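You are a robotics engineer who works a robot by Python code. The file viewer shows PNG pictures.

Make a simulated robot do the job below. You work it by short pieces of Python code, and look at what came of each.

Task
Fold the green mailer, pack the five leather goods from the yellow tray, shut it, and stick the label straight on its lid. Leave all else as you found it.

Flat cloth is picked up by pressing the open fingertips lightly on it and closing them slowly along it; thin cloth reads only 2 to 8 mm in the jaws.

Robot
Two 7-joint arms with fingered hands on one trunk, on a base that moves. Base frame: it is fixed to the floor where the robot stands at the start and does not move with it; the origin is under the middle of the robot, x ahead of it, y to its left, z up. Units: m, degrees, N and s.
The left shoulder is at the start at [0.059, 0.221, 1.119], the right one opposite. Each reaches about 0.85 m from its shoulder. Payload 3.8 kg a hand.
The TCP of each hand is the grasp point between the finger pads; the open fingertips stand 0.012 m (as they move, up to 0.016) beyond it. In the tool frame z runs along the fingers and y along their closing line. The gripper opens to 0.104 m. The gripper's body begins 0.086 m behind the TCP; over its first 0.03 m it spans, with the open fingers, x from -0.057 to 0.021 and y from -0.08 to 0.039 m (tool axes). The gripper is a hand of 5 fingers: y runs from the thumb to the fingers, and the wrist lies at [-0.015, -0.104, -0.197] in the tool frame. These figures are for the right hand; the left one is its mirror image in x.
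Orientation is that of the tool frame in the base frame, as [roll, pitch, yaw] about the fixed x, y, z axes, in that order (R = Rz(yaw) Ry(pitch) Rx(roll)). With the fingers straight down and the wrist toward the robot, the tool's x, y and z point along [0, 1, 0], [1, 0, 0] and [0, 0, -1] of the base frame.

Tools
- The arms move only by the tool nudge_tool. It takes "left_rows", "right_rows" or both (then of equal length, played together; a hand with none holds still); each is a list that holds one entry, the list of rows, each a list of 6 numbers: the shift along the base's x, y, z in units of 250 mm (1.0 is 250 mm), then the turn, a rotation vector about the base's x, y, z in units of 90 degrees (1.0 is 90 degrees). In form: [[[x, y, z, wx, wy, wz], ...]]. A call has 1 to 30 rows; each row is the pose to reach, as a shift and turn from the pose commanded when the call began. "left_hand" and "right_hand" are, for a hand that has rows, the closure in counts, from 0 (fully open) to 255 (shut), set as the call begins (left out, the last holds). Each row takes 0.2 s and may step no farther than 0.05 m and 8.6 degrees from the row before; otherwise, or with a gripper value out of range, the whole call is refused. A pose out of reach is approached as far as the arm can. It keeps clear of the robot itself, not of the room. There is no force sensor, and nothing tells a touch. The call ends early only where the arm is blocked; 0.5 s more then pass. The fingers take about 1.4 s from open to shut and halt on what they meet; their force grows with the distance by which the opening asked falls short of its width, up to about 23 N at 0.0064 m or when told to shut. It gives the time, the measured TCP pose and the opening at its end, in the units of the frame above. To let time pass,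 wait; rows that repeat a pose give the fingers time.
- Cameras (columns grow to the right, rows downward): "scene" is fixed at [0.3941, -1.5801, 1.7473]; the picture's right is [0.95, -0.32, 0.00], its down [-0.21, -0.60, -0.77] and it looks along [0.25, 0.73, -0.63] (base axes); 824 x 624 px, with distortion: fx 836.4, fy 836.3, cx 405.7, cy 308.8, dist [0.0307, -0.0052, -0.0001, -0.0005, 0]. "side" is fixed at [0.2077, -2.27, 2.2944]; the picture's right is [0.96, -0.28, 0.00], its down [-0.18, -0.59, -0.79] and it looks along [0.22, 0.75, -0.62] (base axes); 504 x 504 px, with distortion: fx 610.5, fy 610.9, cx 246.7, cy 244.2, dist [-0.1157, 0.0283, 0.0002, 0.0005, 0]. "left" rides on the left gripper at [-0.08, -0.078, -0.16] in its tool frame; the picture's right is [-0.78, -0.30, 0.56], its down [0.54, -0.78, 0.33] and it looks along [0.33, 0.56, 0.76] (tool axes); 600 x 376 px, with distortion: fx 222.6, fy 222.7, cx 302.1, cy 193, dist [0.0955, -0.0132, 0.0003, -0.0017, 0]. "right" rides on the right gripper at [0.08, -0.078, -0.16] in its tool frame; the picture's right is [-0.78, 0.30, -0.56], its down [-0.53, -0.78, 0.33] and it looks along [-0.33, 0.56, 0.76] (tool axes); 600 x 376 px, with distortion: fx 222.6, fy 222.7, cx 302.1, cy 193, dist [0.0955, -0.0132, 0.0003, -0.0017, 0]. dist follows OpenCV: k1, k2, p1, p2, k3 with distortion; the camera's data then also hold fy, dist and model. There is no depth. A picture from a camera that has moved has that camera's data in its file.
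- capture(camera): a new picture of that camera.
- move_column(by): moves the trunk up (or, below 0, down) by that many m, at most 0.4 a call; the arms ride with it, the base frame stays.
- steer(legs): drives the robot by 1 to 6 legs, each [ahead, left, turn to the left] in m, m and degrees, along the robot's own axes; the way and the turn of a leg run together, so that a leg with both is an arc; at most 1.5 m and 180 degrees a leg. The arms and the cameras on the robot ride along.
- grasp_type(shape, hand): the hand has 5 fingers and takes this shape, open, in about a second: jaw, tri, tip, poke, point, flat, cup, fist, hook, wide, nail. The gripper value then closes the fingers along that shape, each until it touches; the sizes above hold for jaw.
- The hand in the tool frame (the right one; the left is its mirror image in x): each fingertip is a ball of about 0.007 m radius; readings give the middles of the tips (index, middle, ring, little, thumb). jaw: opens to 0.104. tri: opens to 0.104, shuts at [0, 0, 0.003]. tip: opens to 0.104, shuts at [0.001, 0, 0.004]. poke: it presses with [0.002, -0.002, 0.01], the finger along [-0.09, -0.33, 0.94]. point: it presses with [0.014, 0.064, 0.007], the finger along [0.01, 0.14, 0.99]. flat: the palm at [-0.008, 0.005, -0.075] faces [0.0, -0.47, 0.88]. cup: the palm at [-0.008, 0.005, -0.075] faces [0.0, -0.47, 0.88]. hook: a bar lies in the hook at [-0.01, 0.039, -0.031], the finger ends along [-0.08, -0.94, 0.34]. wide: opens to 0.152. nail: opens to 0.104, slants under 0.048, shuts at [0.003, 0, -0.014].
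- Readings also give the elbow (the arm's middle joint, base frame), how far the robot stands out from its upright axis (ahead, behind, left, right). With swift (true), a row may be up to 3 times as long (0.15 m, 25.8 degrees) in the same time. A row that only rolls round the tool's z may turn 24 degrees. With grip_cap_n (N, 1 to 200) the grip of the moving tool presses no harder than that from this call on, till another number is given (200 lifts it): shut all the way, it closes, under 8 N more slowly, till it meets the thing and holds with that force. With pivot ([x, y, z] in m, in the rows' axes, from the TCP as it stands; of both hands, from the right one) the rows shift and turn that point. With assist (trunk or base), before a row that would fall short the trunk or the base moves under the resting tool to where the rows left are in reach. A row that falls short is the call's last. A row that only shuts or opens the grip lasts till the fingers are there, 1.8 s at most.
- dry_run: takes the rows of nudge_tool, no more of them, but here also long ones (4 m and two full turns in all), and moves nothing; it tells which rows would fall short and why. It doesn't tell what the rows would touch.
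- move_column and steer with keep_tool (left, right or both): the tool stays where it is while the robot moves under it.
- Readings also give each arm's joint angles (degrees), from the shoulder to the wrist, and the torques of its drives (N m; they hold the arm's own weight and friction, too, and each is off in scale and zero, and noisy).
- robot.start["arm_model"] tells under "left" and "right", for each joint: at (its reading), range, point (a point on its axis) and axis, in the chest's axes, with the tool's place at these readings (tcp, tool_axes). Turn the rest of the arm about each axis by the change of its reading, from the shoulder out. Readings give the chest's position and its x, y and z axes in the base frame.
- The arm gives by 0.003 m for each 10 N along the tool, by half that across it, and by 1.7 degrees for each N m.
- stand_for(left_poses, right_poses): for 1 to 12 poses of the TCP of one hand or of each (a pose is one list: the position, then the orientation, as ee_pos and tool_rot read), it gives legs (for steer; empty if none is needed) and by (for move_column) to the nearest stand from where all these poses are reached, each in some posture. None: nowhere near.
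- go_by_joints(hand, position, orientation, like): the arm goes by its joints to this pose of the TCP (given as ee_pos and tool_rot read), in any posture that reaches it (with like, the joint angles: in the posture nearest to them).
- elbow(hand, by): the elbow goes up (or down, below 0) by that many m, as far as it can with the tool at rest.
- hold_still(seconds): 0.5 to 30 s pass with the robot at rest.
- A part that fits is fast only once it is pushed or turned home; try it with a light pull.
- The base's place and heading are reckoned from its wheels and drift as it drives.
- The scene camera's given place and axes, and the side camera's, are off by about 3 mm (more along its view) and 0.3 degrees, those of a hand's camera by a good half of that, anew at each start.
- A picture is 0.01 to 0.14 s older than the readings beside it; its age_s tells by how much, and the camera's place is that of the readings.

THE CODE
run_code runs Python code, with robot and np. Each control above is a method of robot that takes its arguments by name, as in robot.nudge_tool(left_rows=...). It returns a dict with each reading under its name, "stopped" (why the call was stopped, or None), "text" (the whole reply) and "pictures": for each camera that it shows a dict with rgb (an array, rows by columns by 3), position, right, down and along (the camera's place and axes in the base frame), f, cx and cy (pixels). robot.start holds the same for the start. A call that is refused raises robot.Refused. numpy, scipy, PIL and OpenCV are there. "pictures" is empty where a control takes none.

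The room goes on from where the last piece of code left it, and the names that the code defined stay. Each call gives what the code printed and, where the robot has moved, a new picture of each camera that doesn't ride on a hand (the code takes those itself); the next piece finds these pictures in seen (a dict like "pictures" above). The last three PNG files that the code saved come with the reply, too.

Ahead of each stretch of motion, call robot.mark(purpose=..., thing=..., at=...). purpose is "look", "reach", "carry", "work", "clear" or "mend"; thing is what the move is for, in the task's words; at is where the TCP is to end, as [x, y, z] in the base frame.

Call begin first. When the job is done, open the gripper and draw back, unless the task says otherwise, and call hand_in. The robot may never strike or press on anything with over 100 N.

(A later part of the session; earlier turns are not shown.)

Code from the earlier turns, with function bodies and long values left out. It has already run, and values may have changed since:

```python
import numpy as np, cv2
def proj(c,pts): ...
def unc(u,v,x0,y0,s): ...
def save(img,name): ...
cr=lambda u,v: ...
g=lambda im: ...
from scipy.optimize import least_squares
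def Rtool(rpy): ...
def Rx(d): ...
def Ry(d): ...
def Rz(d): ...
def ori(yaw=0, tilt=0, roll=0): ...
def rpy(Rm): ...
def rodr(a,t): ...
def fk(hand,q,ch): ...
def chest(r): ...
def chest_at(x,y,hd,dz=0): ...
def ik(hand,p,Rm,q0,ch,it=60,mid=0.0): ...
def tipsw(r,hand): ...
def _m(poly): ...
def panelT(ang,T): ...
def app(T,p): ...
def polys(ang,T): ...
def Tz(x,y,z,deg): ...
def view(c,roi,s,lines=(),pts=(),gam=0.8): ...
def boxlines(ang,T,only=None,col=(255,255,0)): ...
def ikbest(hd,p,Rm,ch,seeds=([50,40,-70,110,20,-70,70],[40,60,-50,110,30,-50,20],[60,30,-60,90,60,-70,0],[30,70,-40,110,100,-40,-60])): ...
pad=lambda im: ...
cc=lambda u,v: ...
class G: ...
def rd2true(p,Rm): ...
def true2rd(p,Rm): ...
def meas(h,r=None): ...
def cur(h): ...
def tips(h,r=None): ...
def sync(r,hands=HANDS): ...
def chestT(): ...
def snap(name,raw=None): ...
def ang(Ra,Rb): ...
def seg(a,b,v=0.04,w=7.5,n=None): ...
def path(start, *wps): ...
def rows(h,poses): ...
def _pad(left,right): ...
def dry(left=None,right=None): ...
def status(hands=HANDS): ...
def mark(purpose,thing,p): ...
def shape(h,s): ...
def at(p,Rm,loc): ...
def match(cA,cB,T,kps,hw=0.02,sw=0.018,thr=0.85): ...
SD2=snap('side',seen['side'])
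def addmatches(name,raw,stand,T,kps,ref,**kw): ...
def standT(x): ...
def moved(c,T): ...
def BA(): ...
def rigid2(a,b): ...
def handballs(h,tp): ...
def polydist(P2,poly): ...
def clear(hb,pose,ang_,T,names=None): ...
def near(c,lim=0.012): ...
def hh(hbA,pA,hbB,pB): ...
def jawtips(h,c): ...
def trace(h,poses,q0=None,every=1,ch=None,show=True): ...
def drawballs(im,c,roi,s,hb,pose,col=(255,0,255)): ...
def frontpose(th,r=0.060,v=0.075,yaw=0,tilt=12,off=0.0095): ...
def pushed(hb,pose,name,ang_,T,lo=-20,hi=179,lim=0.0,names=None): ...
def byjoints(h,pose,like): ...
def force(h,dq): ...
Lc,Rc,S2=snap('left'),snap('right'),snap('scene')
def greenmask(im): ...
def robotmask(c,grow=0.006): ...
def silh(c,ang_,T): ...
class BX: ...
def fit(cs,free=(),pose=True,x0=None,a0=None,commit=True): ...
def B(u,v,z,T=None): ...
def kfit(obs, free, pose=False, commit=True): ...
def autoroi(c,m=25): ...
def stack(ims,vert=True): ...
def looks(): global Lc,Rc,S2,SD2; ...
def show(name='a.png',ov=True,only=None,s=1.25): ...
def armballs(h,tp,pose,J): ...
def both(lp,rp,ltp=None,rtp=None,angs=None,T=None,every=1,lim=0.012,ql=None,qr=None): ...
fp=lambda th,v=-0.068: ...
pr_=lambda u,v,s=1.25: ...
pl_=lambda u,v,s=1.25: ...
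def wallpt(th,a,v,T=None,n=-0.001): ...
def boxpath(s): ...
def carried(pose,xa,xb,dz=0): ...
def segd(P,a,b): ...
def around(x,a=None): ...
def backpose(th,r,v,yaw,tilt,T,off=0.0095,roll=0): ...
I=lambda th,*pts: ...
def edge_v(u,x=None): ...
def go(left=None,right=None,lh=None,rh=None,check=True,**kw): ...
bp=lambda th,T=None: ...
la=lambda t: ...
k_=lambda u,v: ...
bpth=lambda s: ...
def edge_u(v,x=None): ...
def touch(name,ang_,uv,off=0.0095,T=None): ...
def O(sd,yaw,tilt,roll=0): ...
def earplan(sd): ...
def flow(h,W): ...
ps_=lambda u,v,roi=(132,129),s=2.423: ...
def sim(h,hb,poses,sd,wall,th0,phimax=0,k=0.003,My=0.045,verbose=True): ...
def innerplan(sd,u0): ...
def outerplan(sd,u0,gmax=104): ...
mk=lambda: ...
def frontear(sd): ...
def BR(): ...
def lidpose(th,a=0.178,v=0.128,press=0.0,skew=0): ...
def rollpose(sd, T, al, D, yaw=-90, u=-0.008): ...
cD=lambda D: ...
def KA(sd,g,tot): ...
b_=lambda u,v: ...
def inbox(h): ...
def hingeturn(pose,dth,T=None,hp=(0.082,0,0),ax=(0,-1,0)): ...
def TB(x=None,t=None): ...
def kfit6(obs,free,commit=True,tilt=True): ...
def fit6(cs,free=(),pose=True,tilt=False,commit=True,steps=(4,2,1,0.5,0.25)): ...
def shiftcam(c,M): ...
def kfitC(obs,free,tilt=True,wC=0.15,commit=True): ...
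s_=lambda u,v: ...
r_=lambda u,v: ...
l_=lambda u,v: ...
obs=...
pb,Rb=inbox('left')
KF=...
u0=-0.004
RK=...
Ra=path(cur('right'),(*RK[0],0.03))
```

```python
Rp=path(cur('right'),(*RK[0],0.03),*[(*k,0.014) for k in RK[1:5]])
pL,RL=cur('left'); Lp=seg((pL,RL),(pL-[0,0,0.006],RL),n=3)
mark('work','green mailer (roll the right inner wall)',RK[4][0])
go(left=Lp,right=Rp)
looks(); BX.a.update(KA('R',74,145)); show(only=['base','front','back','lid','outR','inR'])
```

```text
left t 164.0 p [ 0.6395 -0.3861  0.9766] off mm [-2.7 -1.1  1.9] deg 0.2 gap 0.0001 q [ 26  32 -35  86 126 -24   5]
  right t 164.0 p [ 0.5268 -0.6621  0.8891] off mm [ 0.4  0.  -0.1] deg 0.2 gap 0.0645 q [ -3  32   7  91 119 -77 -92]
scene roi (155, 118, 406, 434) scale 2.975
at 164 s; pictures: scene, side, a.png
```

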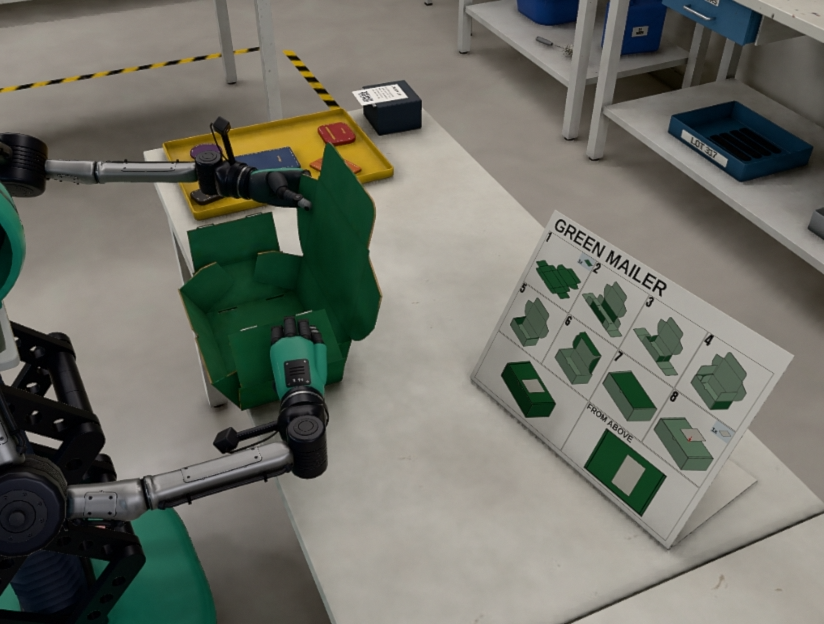

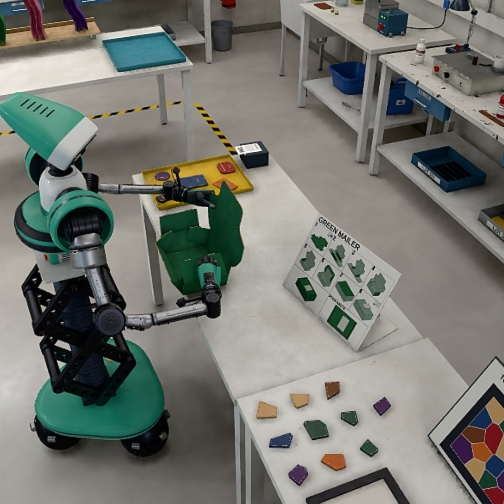

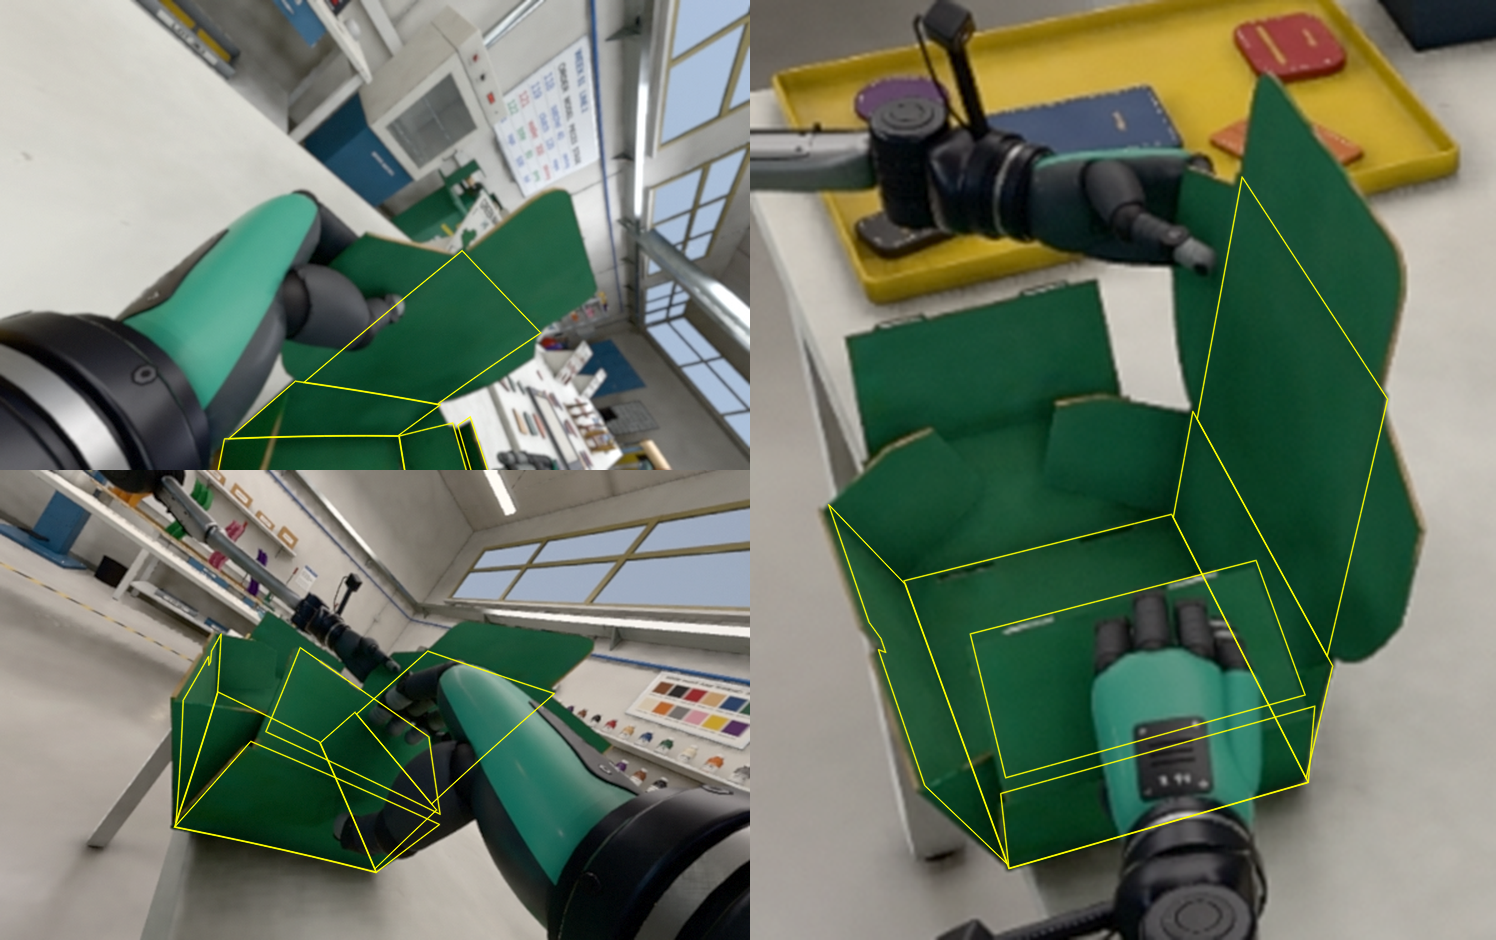

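```python
Rp=path(cur('right'),*[(*k,0.009,5) for k in RK[5:8]])
mark('work','green mailer (roll the right inner wall)',RK[7][0])
go(right=Rp)
looks(); BX.a.update(KA('R',90,207)); show(only=['base','front','back','lid','outR','inR'])
print(G.r['right_fingertips'])
```

```text
right t 166.5 p [ 0.528  -0.6229  0.8759] off mm [ 3.4  0.2 20. ] deg 3.8 gap 0.068 q [ 12  42 -13  99  96 -75 -72]
scene roi (155, 118, 406, 434) scale 2.975
[[0.0068, 0.0429, 0.0037], [-0.0107, 0.0453, 0.0026], [-0.0269, 0.0402, 0.0001], [-0.0435, 0.0419, -0.0114], [0.0003, -0.0396, 0.003]]
at 167 s; pictures: scene, side, a.png
```

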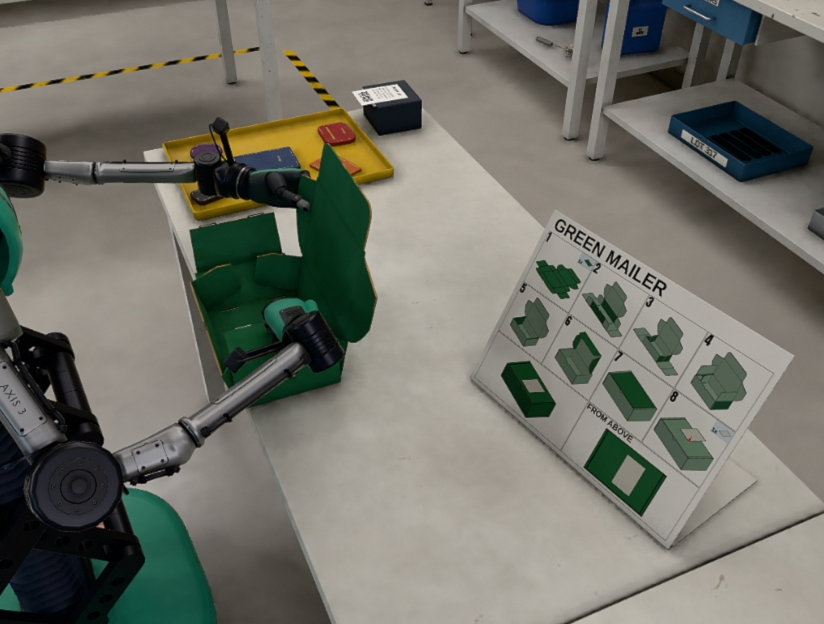

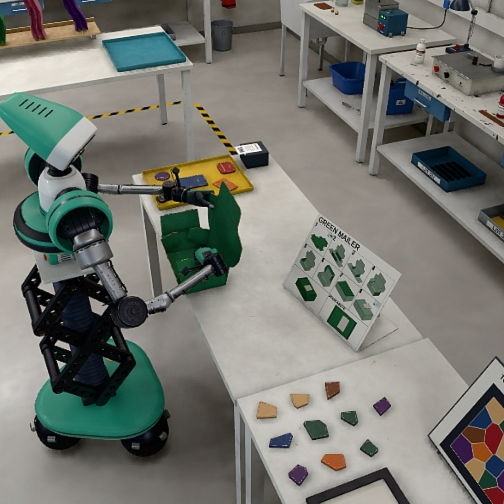

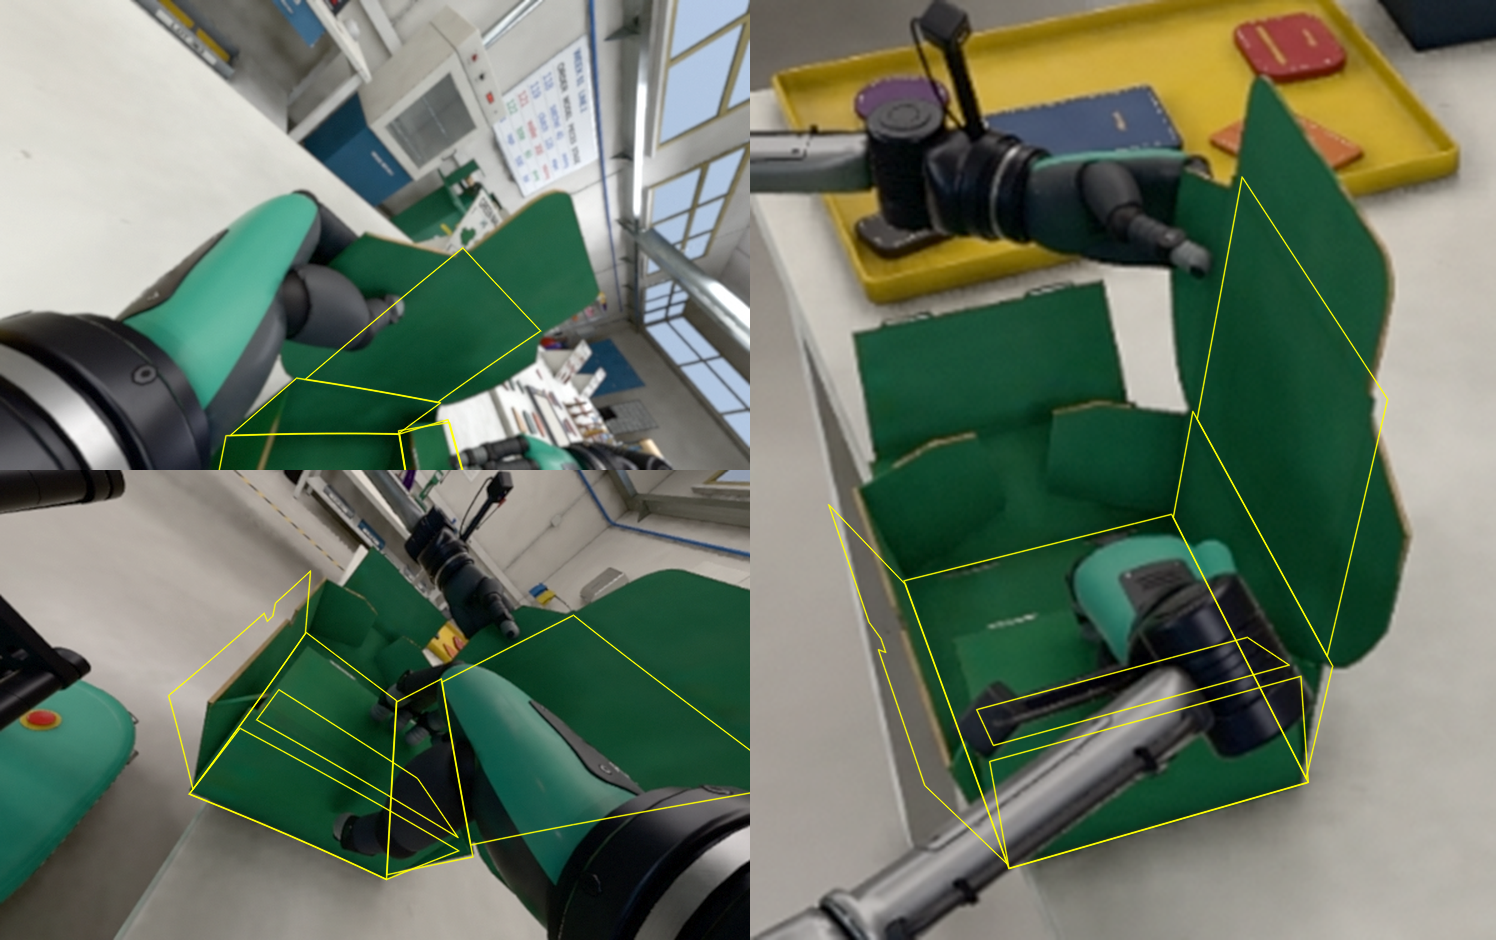

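```python
for l in G.log[-3:]: print(l['t'],l['right_joint torques'],l['left_joint torques'])
print(force('right',np.array(G.log[-1]['right_joint torques'])-np.array(G.log[-2]['right_joint torques'])))
save(view(Rc,(140,50,400,340),4,gam=0.55),'a.png')
save(view(S2,(180,230,380,420),5,gam=0.55),'b.png')
save(view(Lc,(250,280,520,376),4,gam=0.55),'c.png')
print(np.round(app(np.linalg.inv(TB()),tips('right')),4)); print(G.r['text'])
```

```text
159.2 [8.61, 9.47, 4.78, 5.11, 0.87, -0.12, -0.04] [7.27, 2.83, 4.34, 5.31, 0.36, 0.04, -0.02]
164.0 [4.37, 7.01, 4.52, 6.02, 0.97, -0.13, -0.05] [7.4, 2.93, 4.22, 5.64, 0.39, 0.1, 0.03]
166.5 [-7.72, 9.42, -5.52, -5.77, -6.37, -2.59, -0.47] [9.29, 3.39, 6.64, 6.5, 0.92, 1.22, 0.27]
[-4.7621  0.4966 39.4989]
[[-0.0073 -0.0572  0.0848]
 [ 0.0102 -0.0554  0.0869]
 [ 0.0263 -0.0612  0.0878]
 [ 0.0427 -0.0636  0.0994]
 [-0.0008 -0.1352  0.0577]]
t: 166.5
left_ee_pos: [0.6406, -0.4017, 0.9765]
left_tool_rot: [-97.5, 86.5, -175.7]
left_finger_gap: 0.0001
left_shape: jaw
left_fingertips: [[-0.0053, 0.0032, 0.0045], [0.0117, 0.0021, 0.0037], [0.0273, 0.0015, 0.0], [0.043, 0.0013, -0.0137], [0.0006, -0.0091, 0.0025]]
left_joint angles: [26.3, 32.2, -35.0, 85.7, 125.8, -23.8, 4.4]
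left_joint torques: [9.29, 3.39, 6.64, 6.5, 0.92, 1.22, 0.27]
left_elbow: [0.1844, -0.1508, 0.9991]
right_ee_pos: [0.5298, -0.6367, 0.8759]
right_tool_rot: [160.3, 0.9, -177.4]
right_finger_gap: 0.068
right_shape: jaw
right_fingertips: [[0.0068, 0.0429, 0.0037], [-0.0107, 0.0453, 0.0026], [-0.0269, 0.0402, 0.0001], [-0.0435, 0.0419, -0.0114], [0.0003, -0.0396, 0.003]]
right_joint angles: [12.3, 41.6, -13.3, 99.2, 95.5, -74.7, -72.3]
right_joint torques: [-7.72, 9.42, -5.52, -5.77, -6.37, -2.59, -0.47]
right_elbow: [0.2457, -0.9171, 1.0082]
right joints allow a turn about the tool's z of: [170.0, -130.0]
trunk travel left (down, up): [-0.301, 0.156]
robot x, y, heading: [0.0933, -0.53, 9.1]
stands out: [0.606, 0.388, 0.442, 0.485]
chest position: [0.0789, -0.5322, 1.2305]
chest axes: [[0.9857, 0.1564, -0.0625], [-0.1567, 0.9876, -0.0004], [0.0616, 0.0102, 0.998]]
at 167 s; pictures: a.png, b.png, c.png
```

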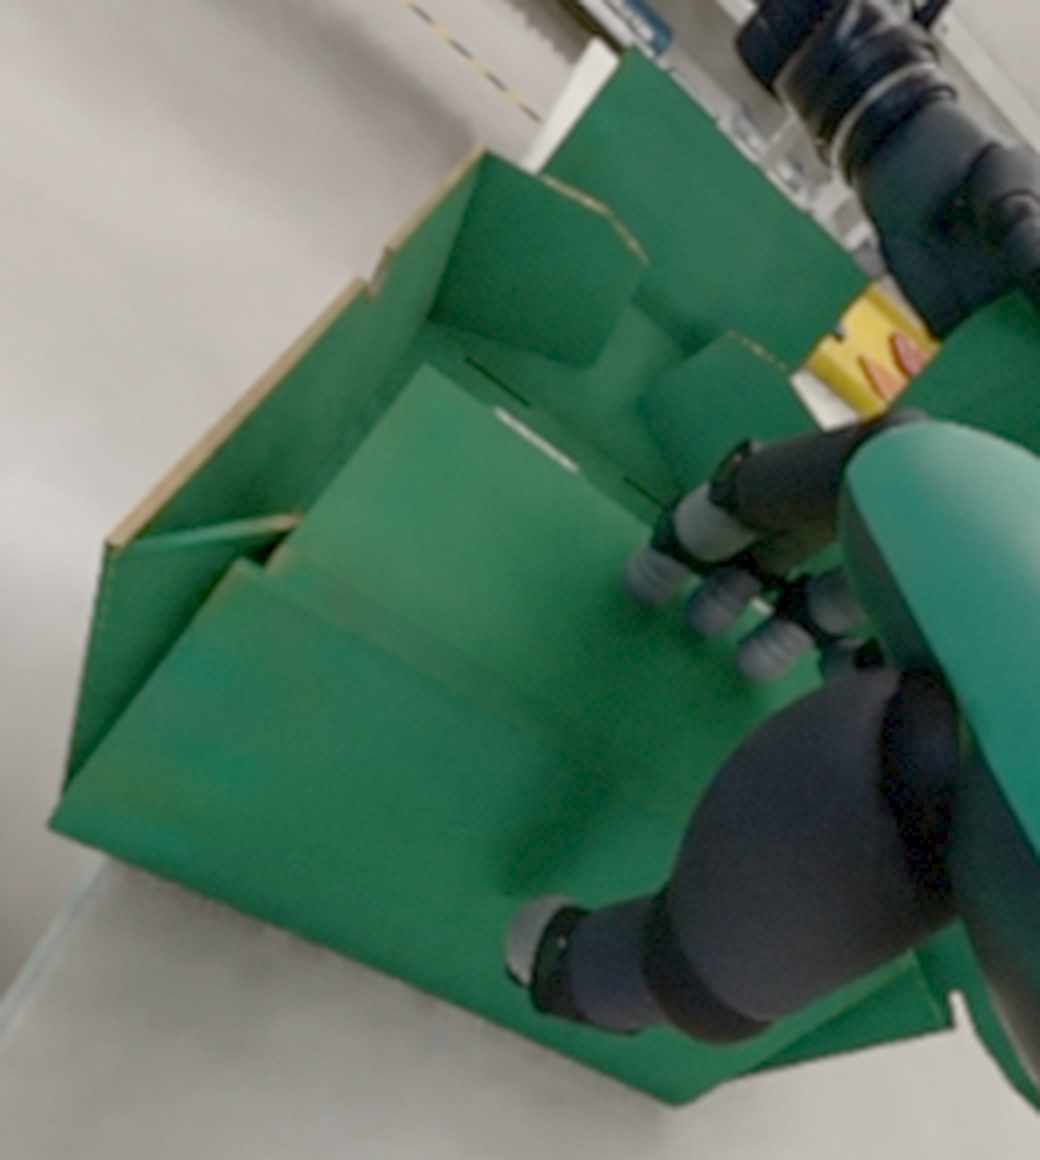

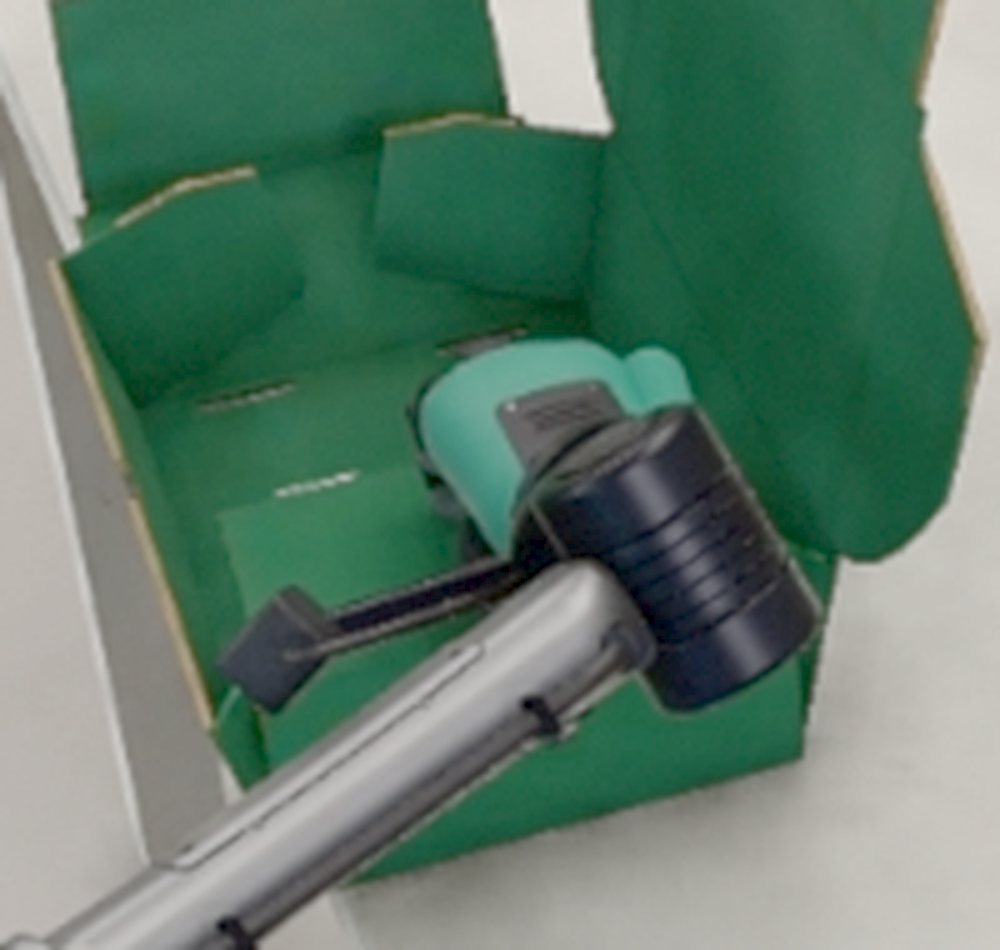

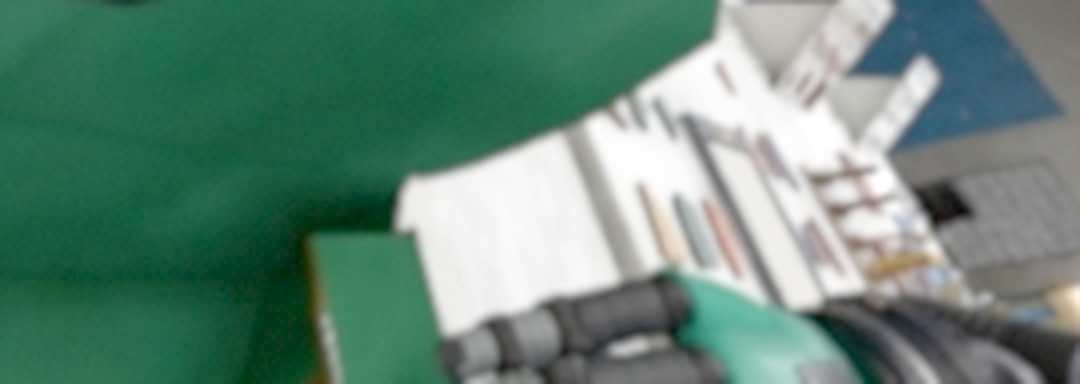

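```python
s_=lambda u,v:unc(u,v,180,230,5); r_=lambda u,v:unc(u,v,140,50,4); l_=lambda u,v:unc(u,v,250,280,4)
obs=[(S2,'front',(-.159,.1225),s_(57,263)),(Rc,'front',(-.159,.1225),r_(482,150)),(S2,'front',(-.159,-.1225),s_(210,730)),(Rc,'front',(-.159,-.1225),r_(110,546)),(Rc,'base',(-.082,-.126),r_(50,826)),(Rc,'base',(.082,-.126),r_(678,1104)),(S2,'base',(.082,-.126),s_(802,758)),(S2,'base',(-.082,.124),s_(146,408)),(S2,'base',(.082,.124),s_(586,298)),(Rc,'base',(-.082,.124),r_(430,318)),
(Rc,'inR',(-.075,-.286),r_(426,366)),(S2,'inR',(-.075,-.286),s_(219,513)),(Lc,'inR',(.075,-.286),l_(310,236)),(Rc,'outR',(-.082,-.203),r_(238,560)),(Lc,'outR',(.082,-.203),l_(416,232)),(S2,'back',(.159,.1225),s_(610,136)),(S2,'back',(.159,-.1225),s_(836,567)),(Lc,'back',(.159,-.1225),l_(396,196)),(Rc,'back',(.159,-.1225),r_(953,1024)),(S2,'wingR',(.288,-.183),s_(985,348)),(S2,'lid',(.319,-.114),s_(926,107)),(Rc,'efR',(-.156,-.147),r_(300,518))]
BX.a.update(KA('R',90,178)); BX.a.update(front=78,efR=120)
kfit6(obs,['front','back','lid','outR','topR','efR'],tilt=False); show(only=['base','front','back','lid','outR','inR','topR','efR'])
pb,Rb=inbox('left'); print(np.round(pb,4)); print(np.round(Rb,3))
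```

```text
box [ 0.5227 -0.5223  2.6013] tilt [0. 0. 0.] {'front': 78.2, 'back': 79.5, 'lid': -3.2, 'ebL': 58.9, 'efL': 70.9, 'topL': 24.0, 'outL': 36.8, 'ebR': 60.0, 'efR': 146.0, 'topR': 38.1, 'outR': 100.6, 'inR': 44.0, 'inL': 22.9, 'wingL': 0.0} 
res [ 1.3  1.6  1.1  0.7  1.7  1.9  1.1  2.1  1.7  2.1  0.8  0.8  1.   1.3  1.5  1.3  1.3  5.6  3.6  2.2  1.1 10. ]
base corners z [0. 0. 0. 0.]
scene roi (165, 117, 401, 433) scale 2.975
[0.1204 0.1299 0.1745]
[[-0.061  0.984  0.167]
 [-0.002  0.167 -0.986]
 [-0.998 -0.061 -0.008]]
at 167 s; pictures: a.png
```

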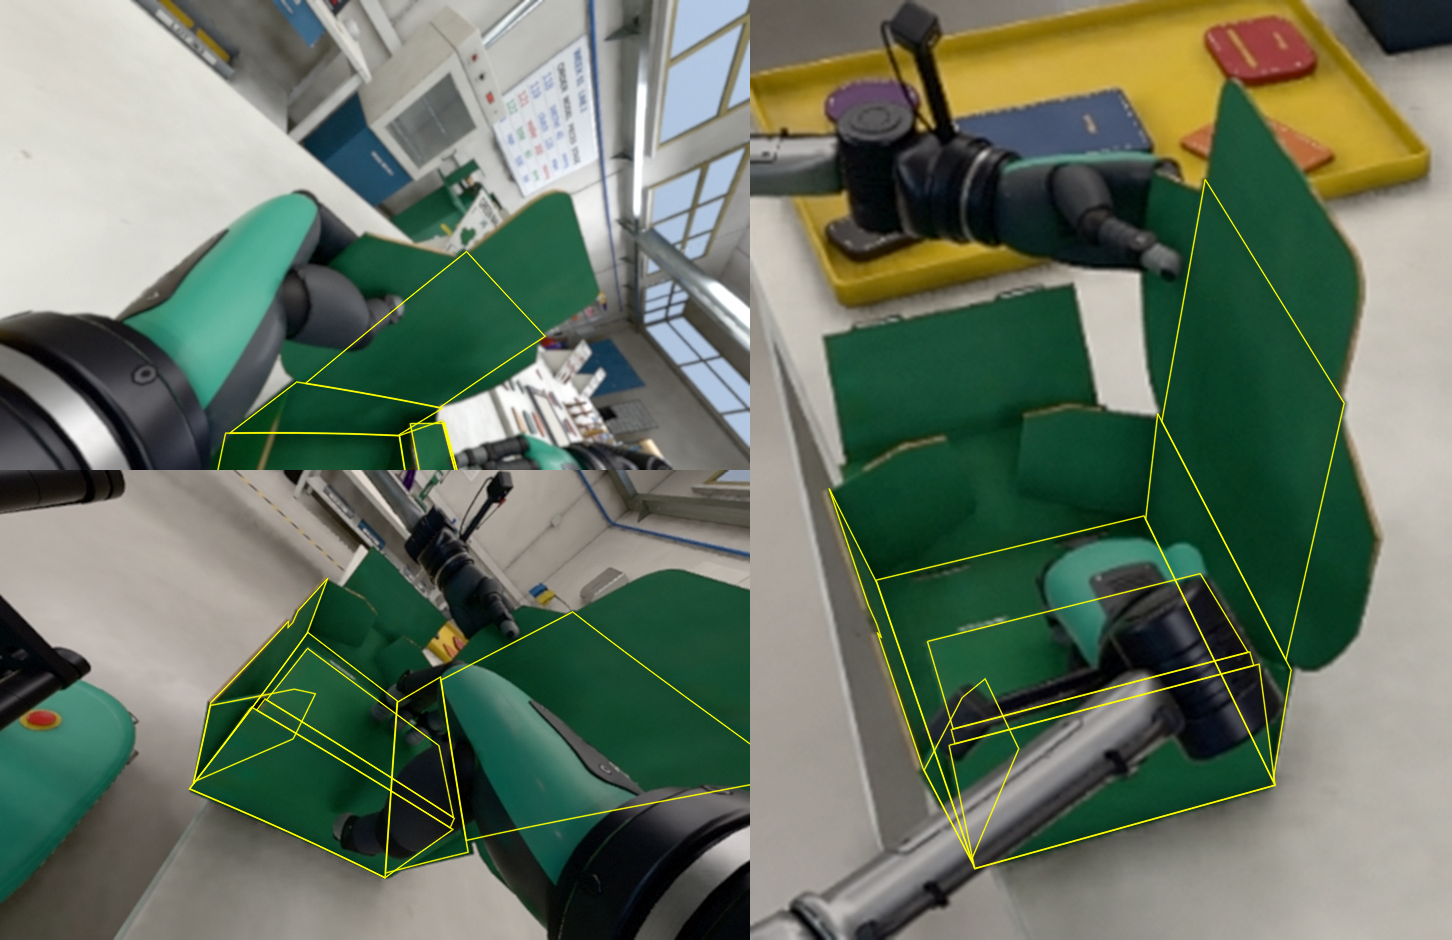

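```python
RKb=rollpose('R',(-0.0125,0.049),35,0.08,-86,u=-0.006)
Rp=path(cur('right'),(cur('right')[0]+[0,-0.003,0.017],seg(cur('right'),RKb,n=4)[0][1],0.009),(*RKb,0.006,4))
L0=meas('left'); th0=np.degrees(np.arctan2(pb[2],pb[0]-0.082)); print(th0,np.round((cur('left')[0]-L0[0])*1e3,1))
Lup=[]
for k,d in enumerate(np.linspace(0,90-th0,len(Rp)+1)[1:]):
    p,Rm=hingeturn((L0[0],cur('left')[1]),d); Lup.append((p-[0,0,0.002],Rm))
A=[{**KA('R',g,t),'back':b,'lid':0,'efR':140} for g,t,b in zip(np.linspace(100,88,len(Rp)),np.linspace(183,176,len(Rp)),np.linspace(80,90,len(Rp)))]
both(Lup,Rp,rtp=jawtips('right',96),angs=A,lim=0.025)
```

```text
77.58902261474825 [ 5.1  2.1 -1.8]
0   L[wingL:idx3 -5 lid:idx3 5 inL:palm 14] R[inR:idx3 -8 outR:th3 12 ebR:th2 22]
1   L[wingL:idx3 -5 lid:idx3 5 inL:palm 13] R[inR:idx3 -7 outR:th3 11 ebR:th2 21 topR:th3 25]
2   L[wingL:idx3 -5 lid:idx3 5 inL:palm 11] R[inR:mid3 -7 outR:th3 9 ebR:th2 20 topR:th3 23]
3   L[wingL:idx3 -6 lid:idx3 5 inL:palm 10] R[inR:mid3 -5 outR:th3 7 ebR:th2 19 topR:th3 22]
4   L[wingL:idx3 -6 lid:idx3 5 inL:palm 9] R[inR:mid3 -3 outR:th3 4 ebR:th2 18 topR:th2 20]
5   L[wingL:idx3 -6 lid:idx3 5 inL:palm 7] R[inR:mid3 -2 outR:th3 1 ebR:th2 18 topR:th2 19]
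end q [ 10  16 -12  90 113 -39  -8] [  4  38  -5  95 108 -74 -83]
at 167 s; pictures: none, as the robot has not moved
```

```python
mark('mend','green mailer (free the right ears under the inner wall)',RKb[0])
go(left=Lup,right=Rp)
looks(); BX.a.update(A[-1]); BX.a.update(front=70); show(only=['base','front','back','lid','outR','inR','topR'])
print(G.r['right_fingertips'],G.r['right_joint torques'],G.r['left_joint torques'])
save(view(Rc,(140,50,440,340),3.5,gam=0.55),'b.png')
```

```text
left t 168.9 p [ 0.5983 -0.3902  0.9799] off mm [-0.4 -1.3  1.2] deg 0.4 gap 0.0001 q [ 13  25 -22  92 129 -30 -16]
  right t 168.9 p [ 0.5211 -0.63    0.8768] off mm [-0.4 -0.1  0.4] deg 0.4 gap 0.066 q [  3  37  -4  96 108 -74 -83]
scene roi (160, 121, 373, 433) scale 3.013
[[0.0056, 0.0398, 0.0039], [-0.0118, 0.0393, 0.0035], [-0.0269, 0.0402, 0.0001], [-0.0435, 0.0419, -0.0114], [-0.0002, -0.0413, 0.0033]] [5.44, 7.0, 4.51, 6.12, 0.82, 0.15, 0.03] [5.55, 2.12, 1.89, 6.65, 0.33, -0.45, 0.01]
at 169 s; pictures: scene, side, a.png, b.png
```

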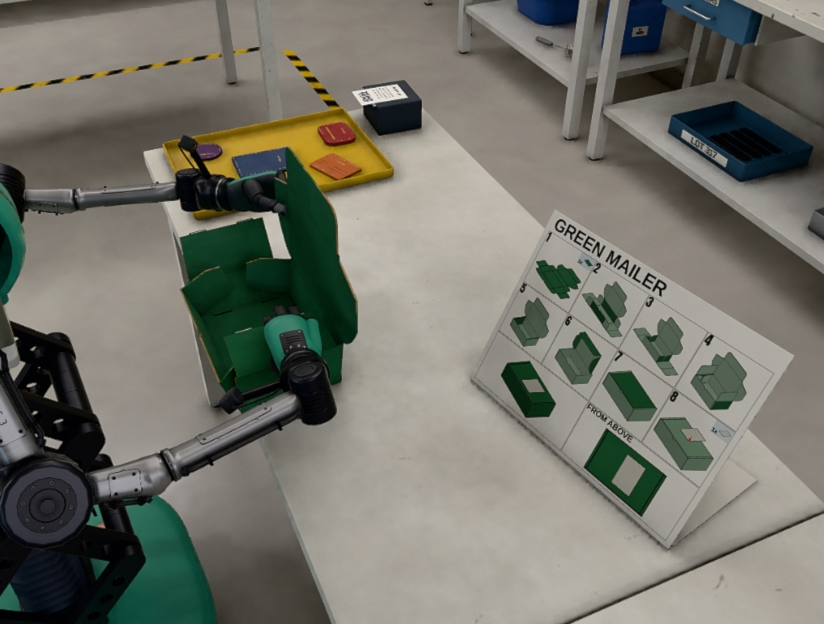

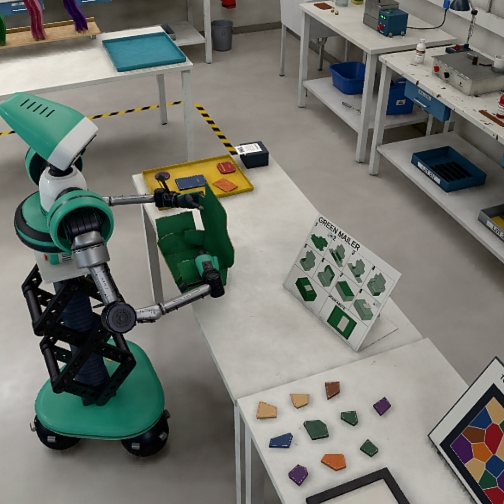

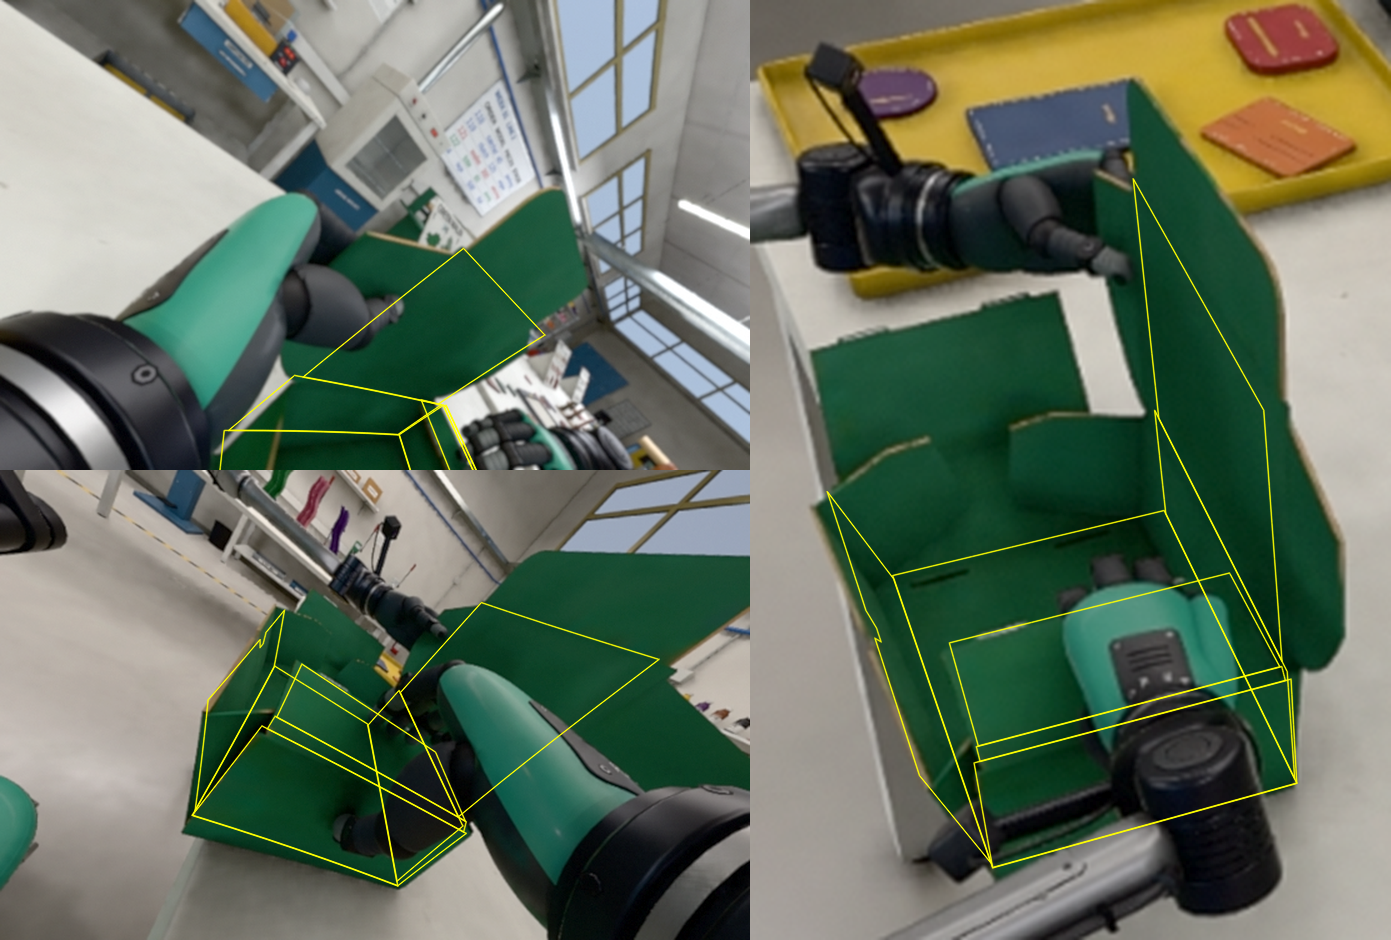

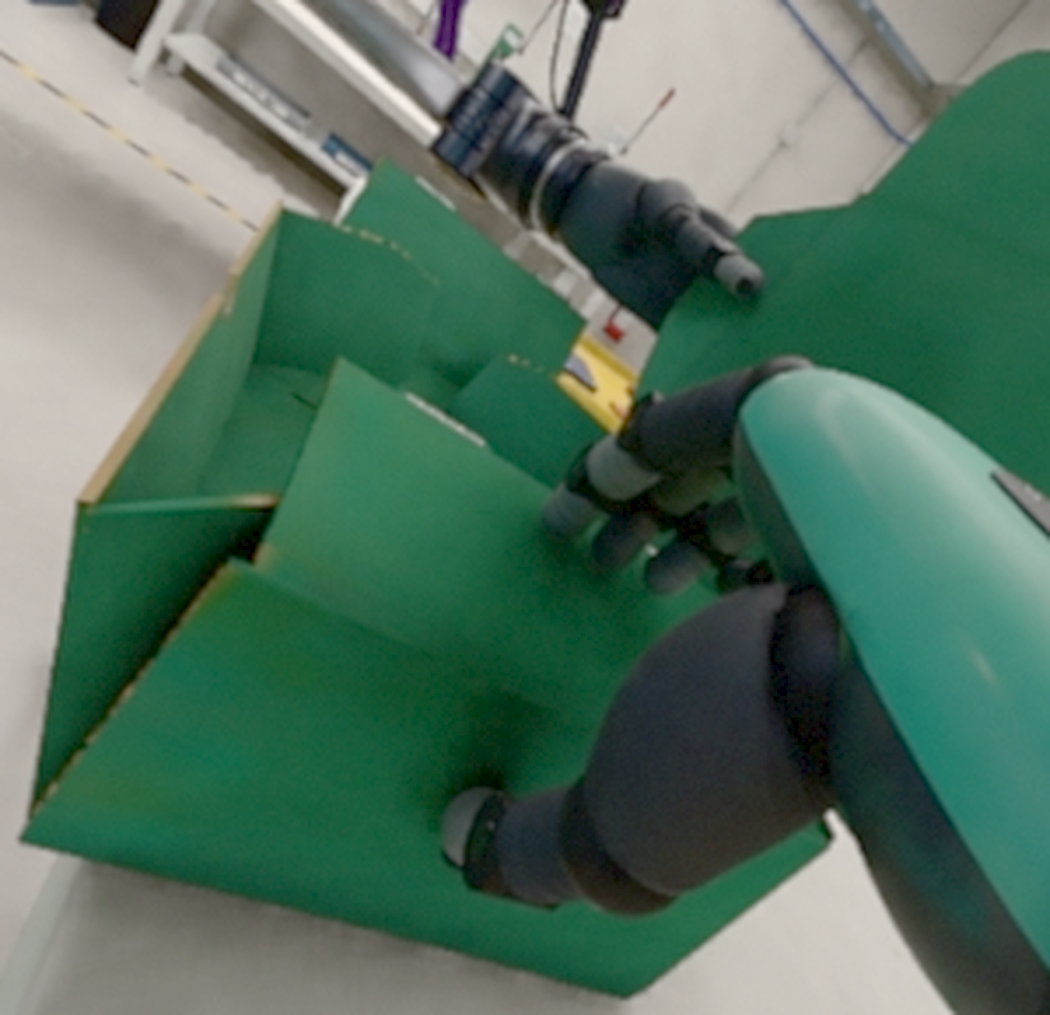

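```python
save(view(Lc,(250,260,450,376),6,gam=0.45),'c.png')
save(view(S2,(170,230,370,425),5,gam=0.55),'a.png')
save(view(SD2,(150,200,250,305),9,gam=0.55),'b.png')
```

```text
at 169 s; pictures: c.png, a.png, b.png
```

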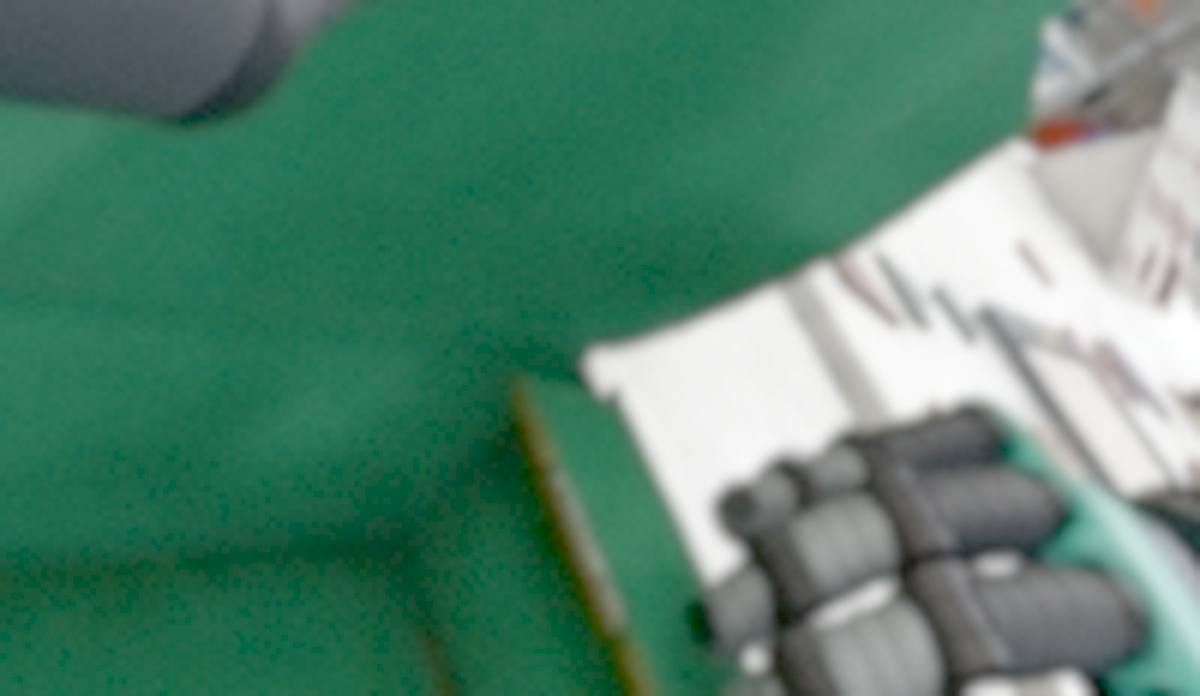

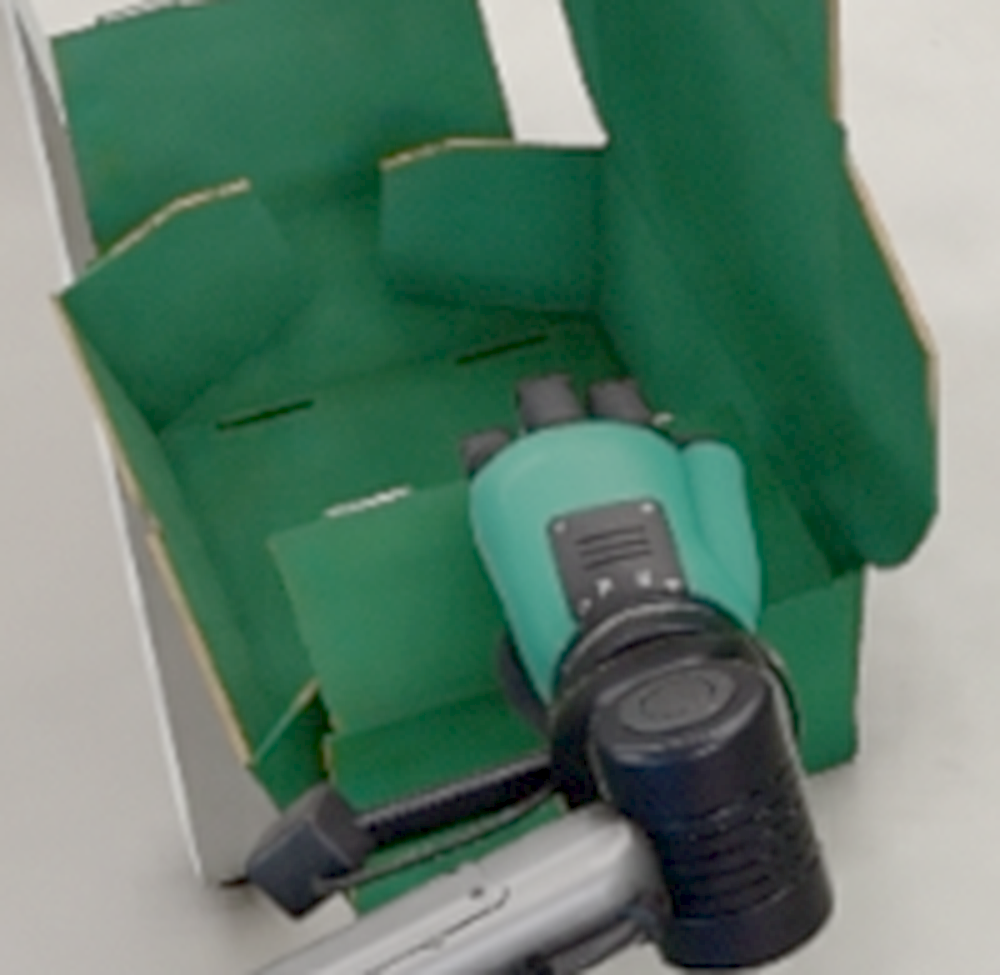

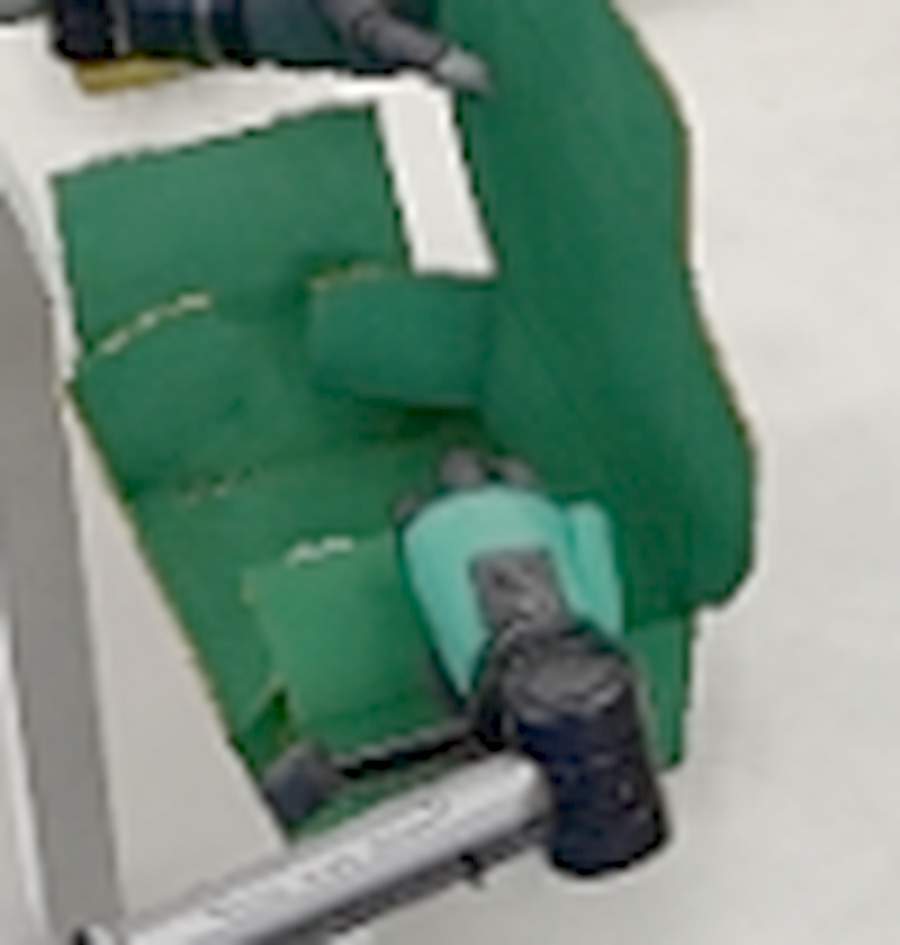

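```python
s_=lambda u,v:unc(u,v,170,230,5); r_=lambda u,v:unc(u,v,140,50,3.5); l_=lambda u,v:unc(u,v,250,260,6)
obs=[(S2,'front',(-.159,.1225),s_(56,298)),(Rc,'front',(-.159,.1225),r_(278,206)),(S2,'front',(-.159,-.1225),s_(250,768)),(Rc,'front',(-.159,-.1225),r_(80,504)),(Rc,'base',(-.082,-.126),r_(21,838)),(Rc,'base',(.082,-.126),r_(629,997)),(S2,'base',(.082,-.126),s_(857,758)),(S2,'base',(-.082,.124),s_(159,432)),(S2,'base',(.082,.124),s_(598,316)),(Rc,'base',(-.082,.124),r_(254,362)),
(Rc,'inR',(-.075,-.286),r_(340,357)),(S2,'inR',(-.075,-.286),s_(268,539)),(Lc,'inR',(.075,-.286),l_(518,376)),(Rc,'outR',(-.082,-.203),r_(232,560)),(Rc,'outR',(.082,-.203),r_(832,838)),(S2,'outR',(-.082,-.203),s_(326,742)),(S2,'outR',(.082,-.203),s_(862,574)),(S2,'back',(.159,.1225),s_(604,146)),(S2,'wingR',(.288,-.183),s_(937,358)),(S2,'lid',(.319,-.114),s_(843,125)),(S2,'inL',(-.075,.286),s_(52,42))]
kfit6(obs,['front','back','lid','outR','topR','outL'],tilt=False)
ims=[]
for e in (90,115,140): ims.append(view(Lc,(250,290,450,376),5,boxlines({**BX.a,'ebR':e},TB(),['ebR']),gam=0.45))
save(stack(ims),'c.png')
ims=[]
for e in (120,135): ims.append(view(Rc,(140,130,300,300),4,boxlines({**BX.a,'efR':e},TB(),['efR','inR','outR']),gam=0.55))
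save(stack(ims,False),'b.png')
print(np.round(app(np.linalg.inv(TB()),tips('right')),4))
```

```text
box [ 0.5165 -0.5291  5.5471] tilt [0. 0. 0.] {'front': 72.2, 'back': 85.9, 'lid': 1.6, 'ebL': 58.9, 'efL': 70.9, 'topL': 24.0, 'outL': 16.0, 'ebR': 60.0, 'efR': 140.0, 'topR': 40.8, 'outR': 91.0, 'inR': 44.0, 'inL': 22.9, 'wingL': 0.0} 
res [0.7 0.9 1.1 0.2 0.2 1.7 0.5 2.  1.6 2.6 2.2 0.9 1.9 0.9 5.6 1.2 3.5 0.4 1.2 1.  0.1]
base corners z [0. 0. 0. 0.]
[[-0.0066 -0.0655  0.0943]
 [ 0.0106 -0.0683  0.0945]
 [ 0.0254 -0.0713  0.0979]
 [ 0.0412 -0.0785  0.1084]
 [-0.0087 -0.1326  0.0485]]
at 169 s; pictures: c.png, b.png
```

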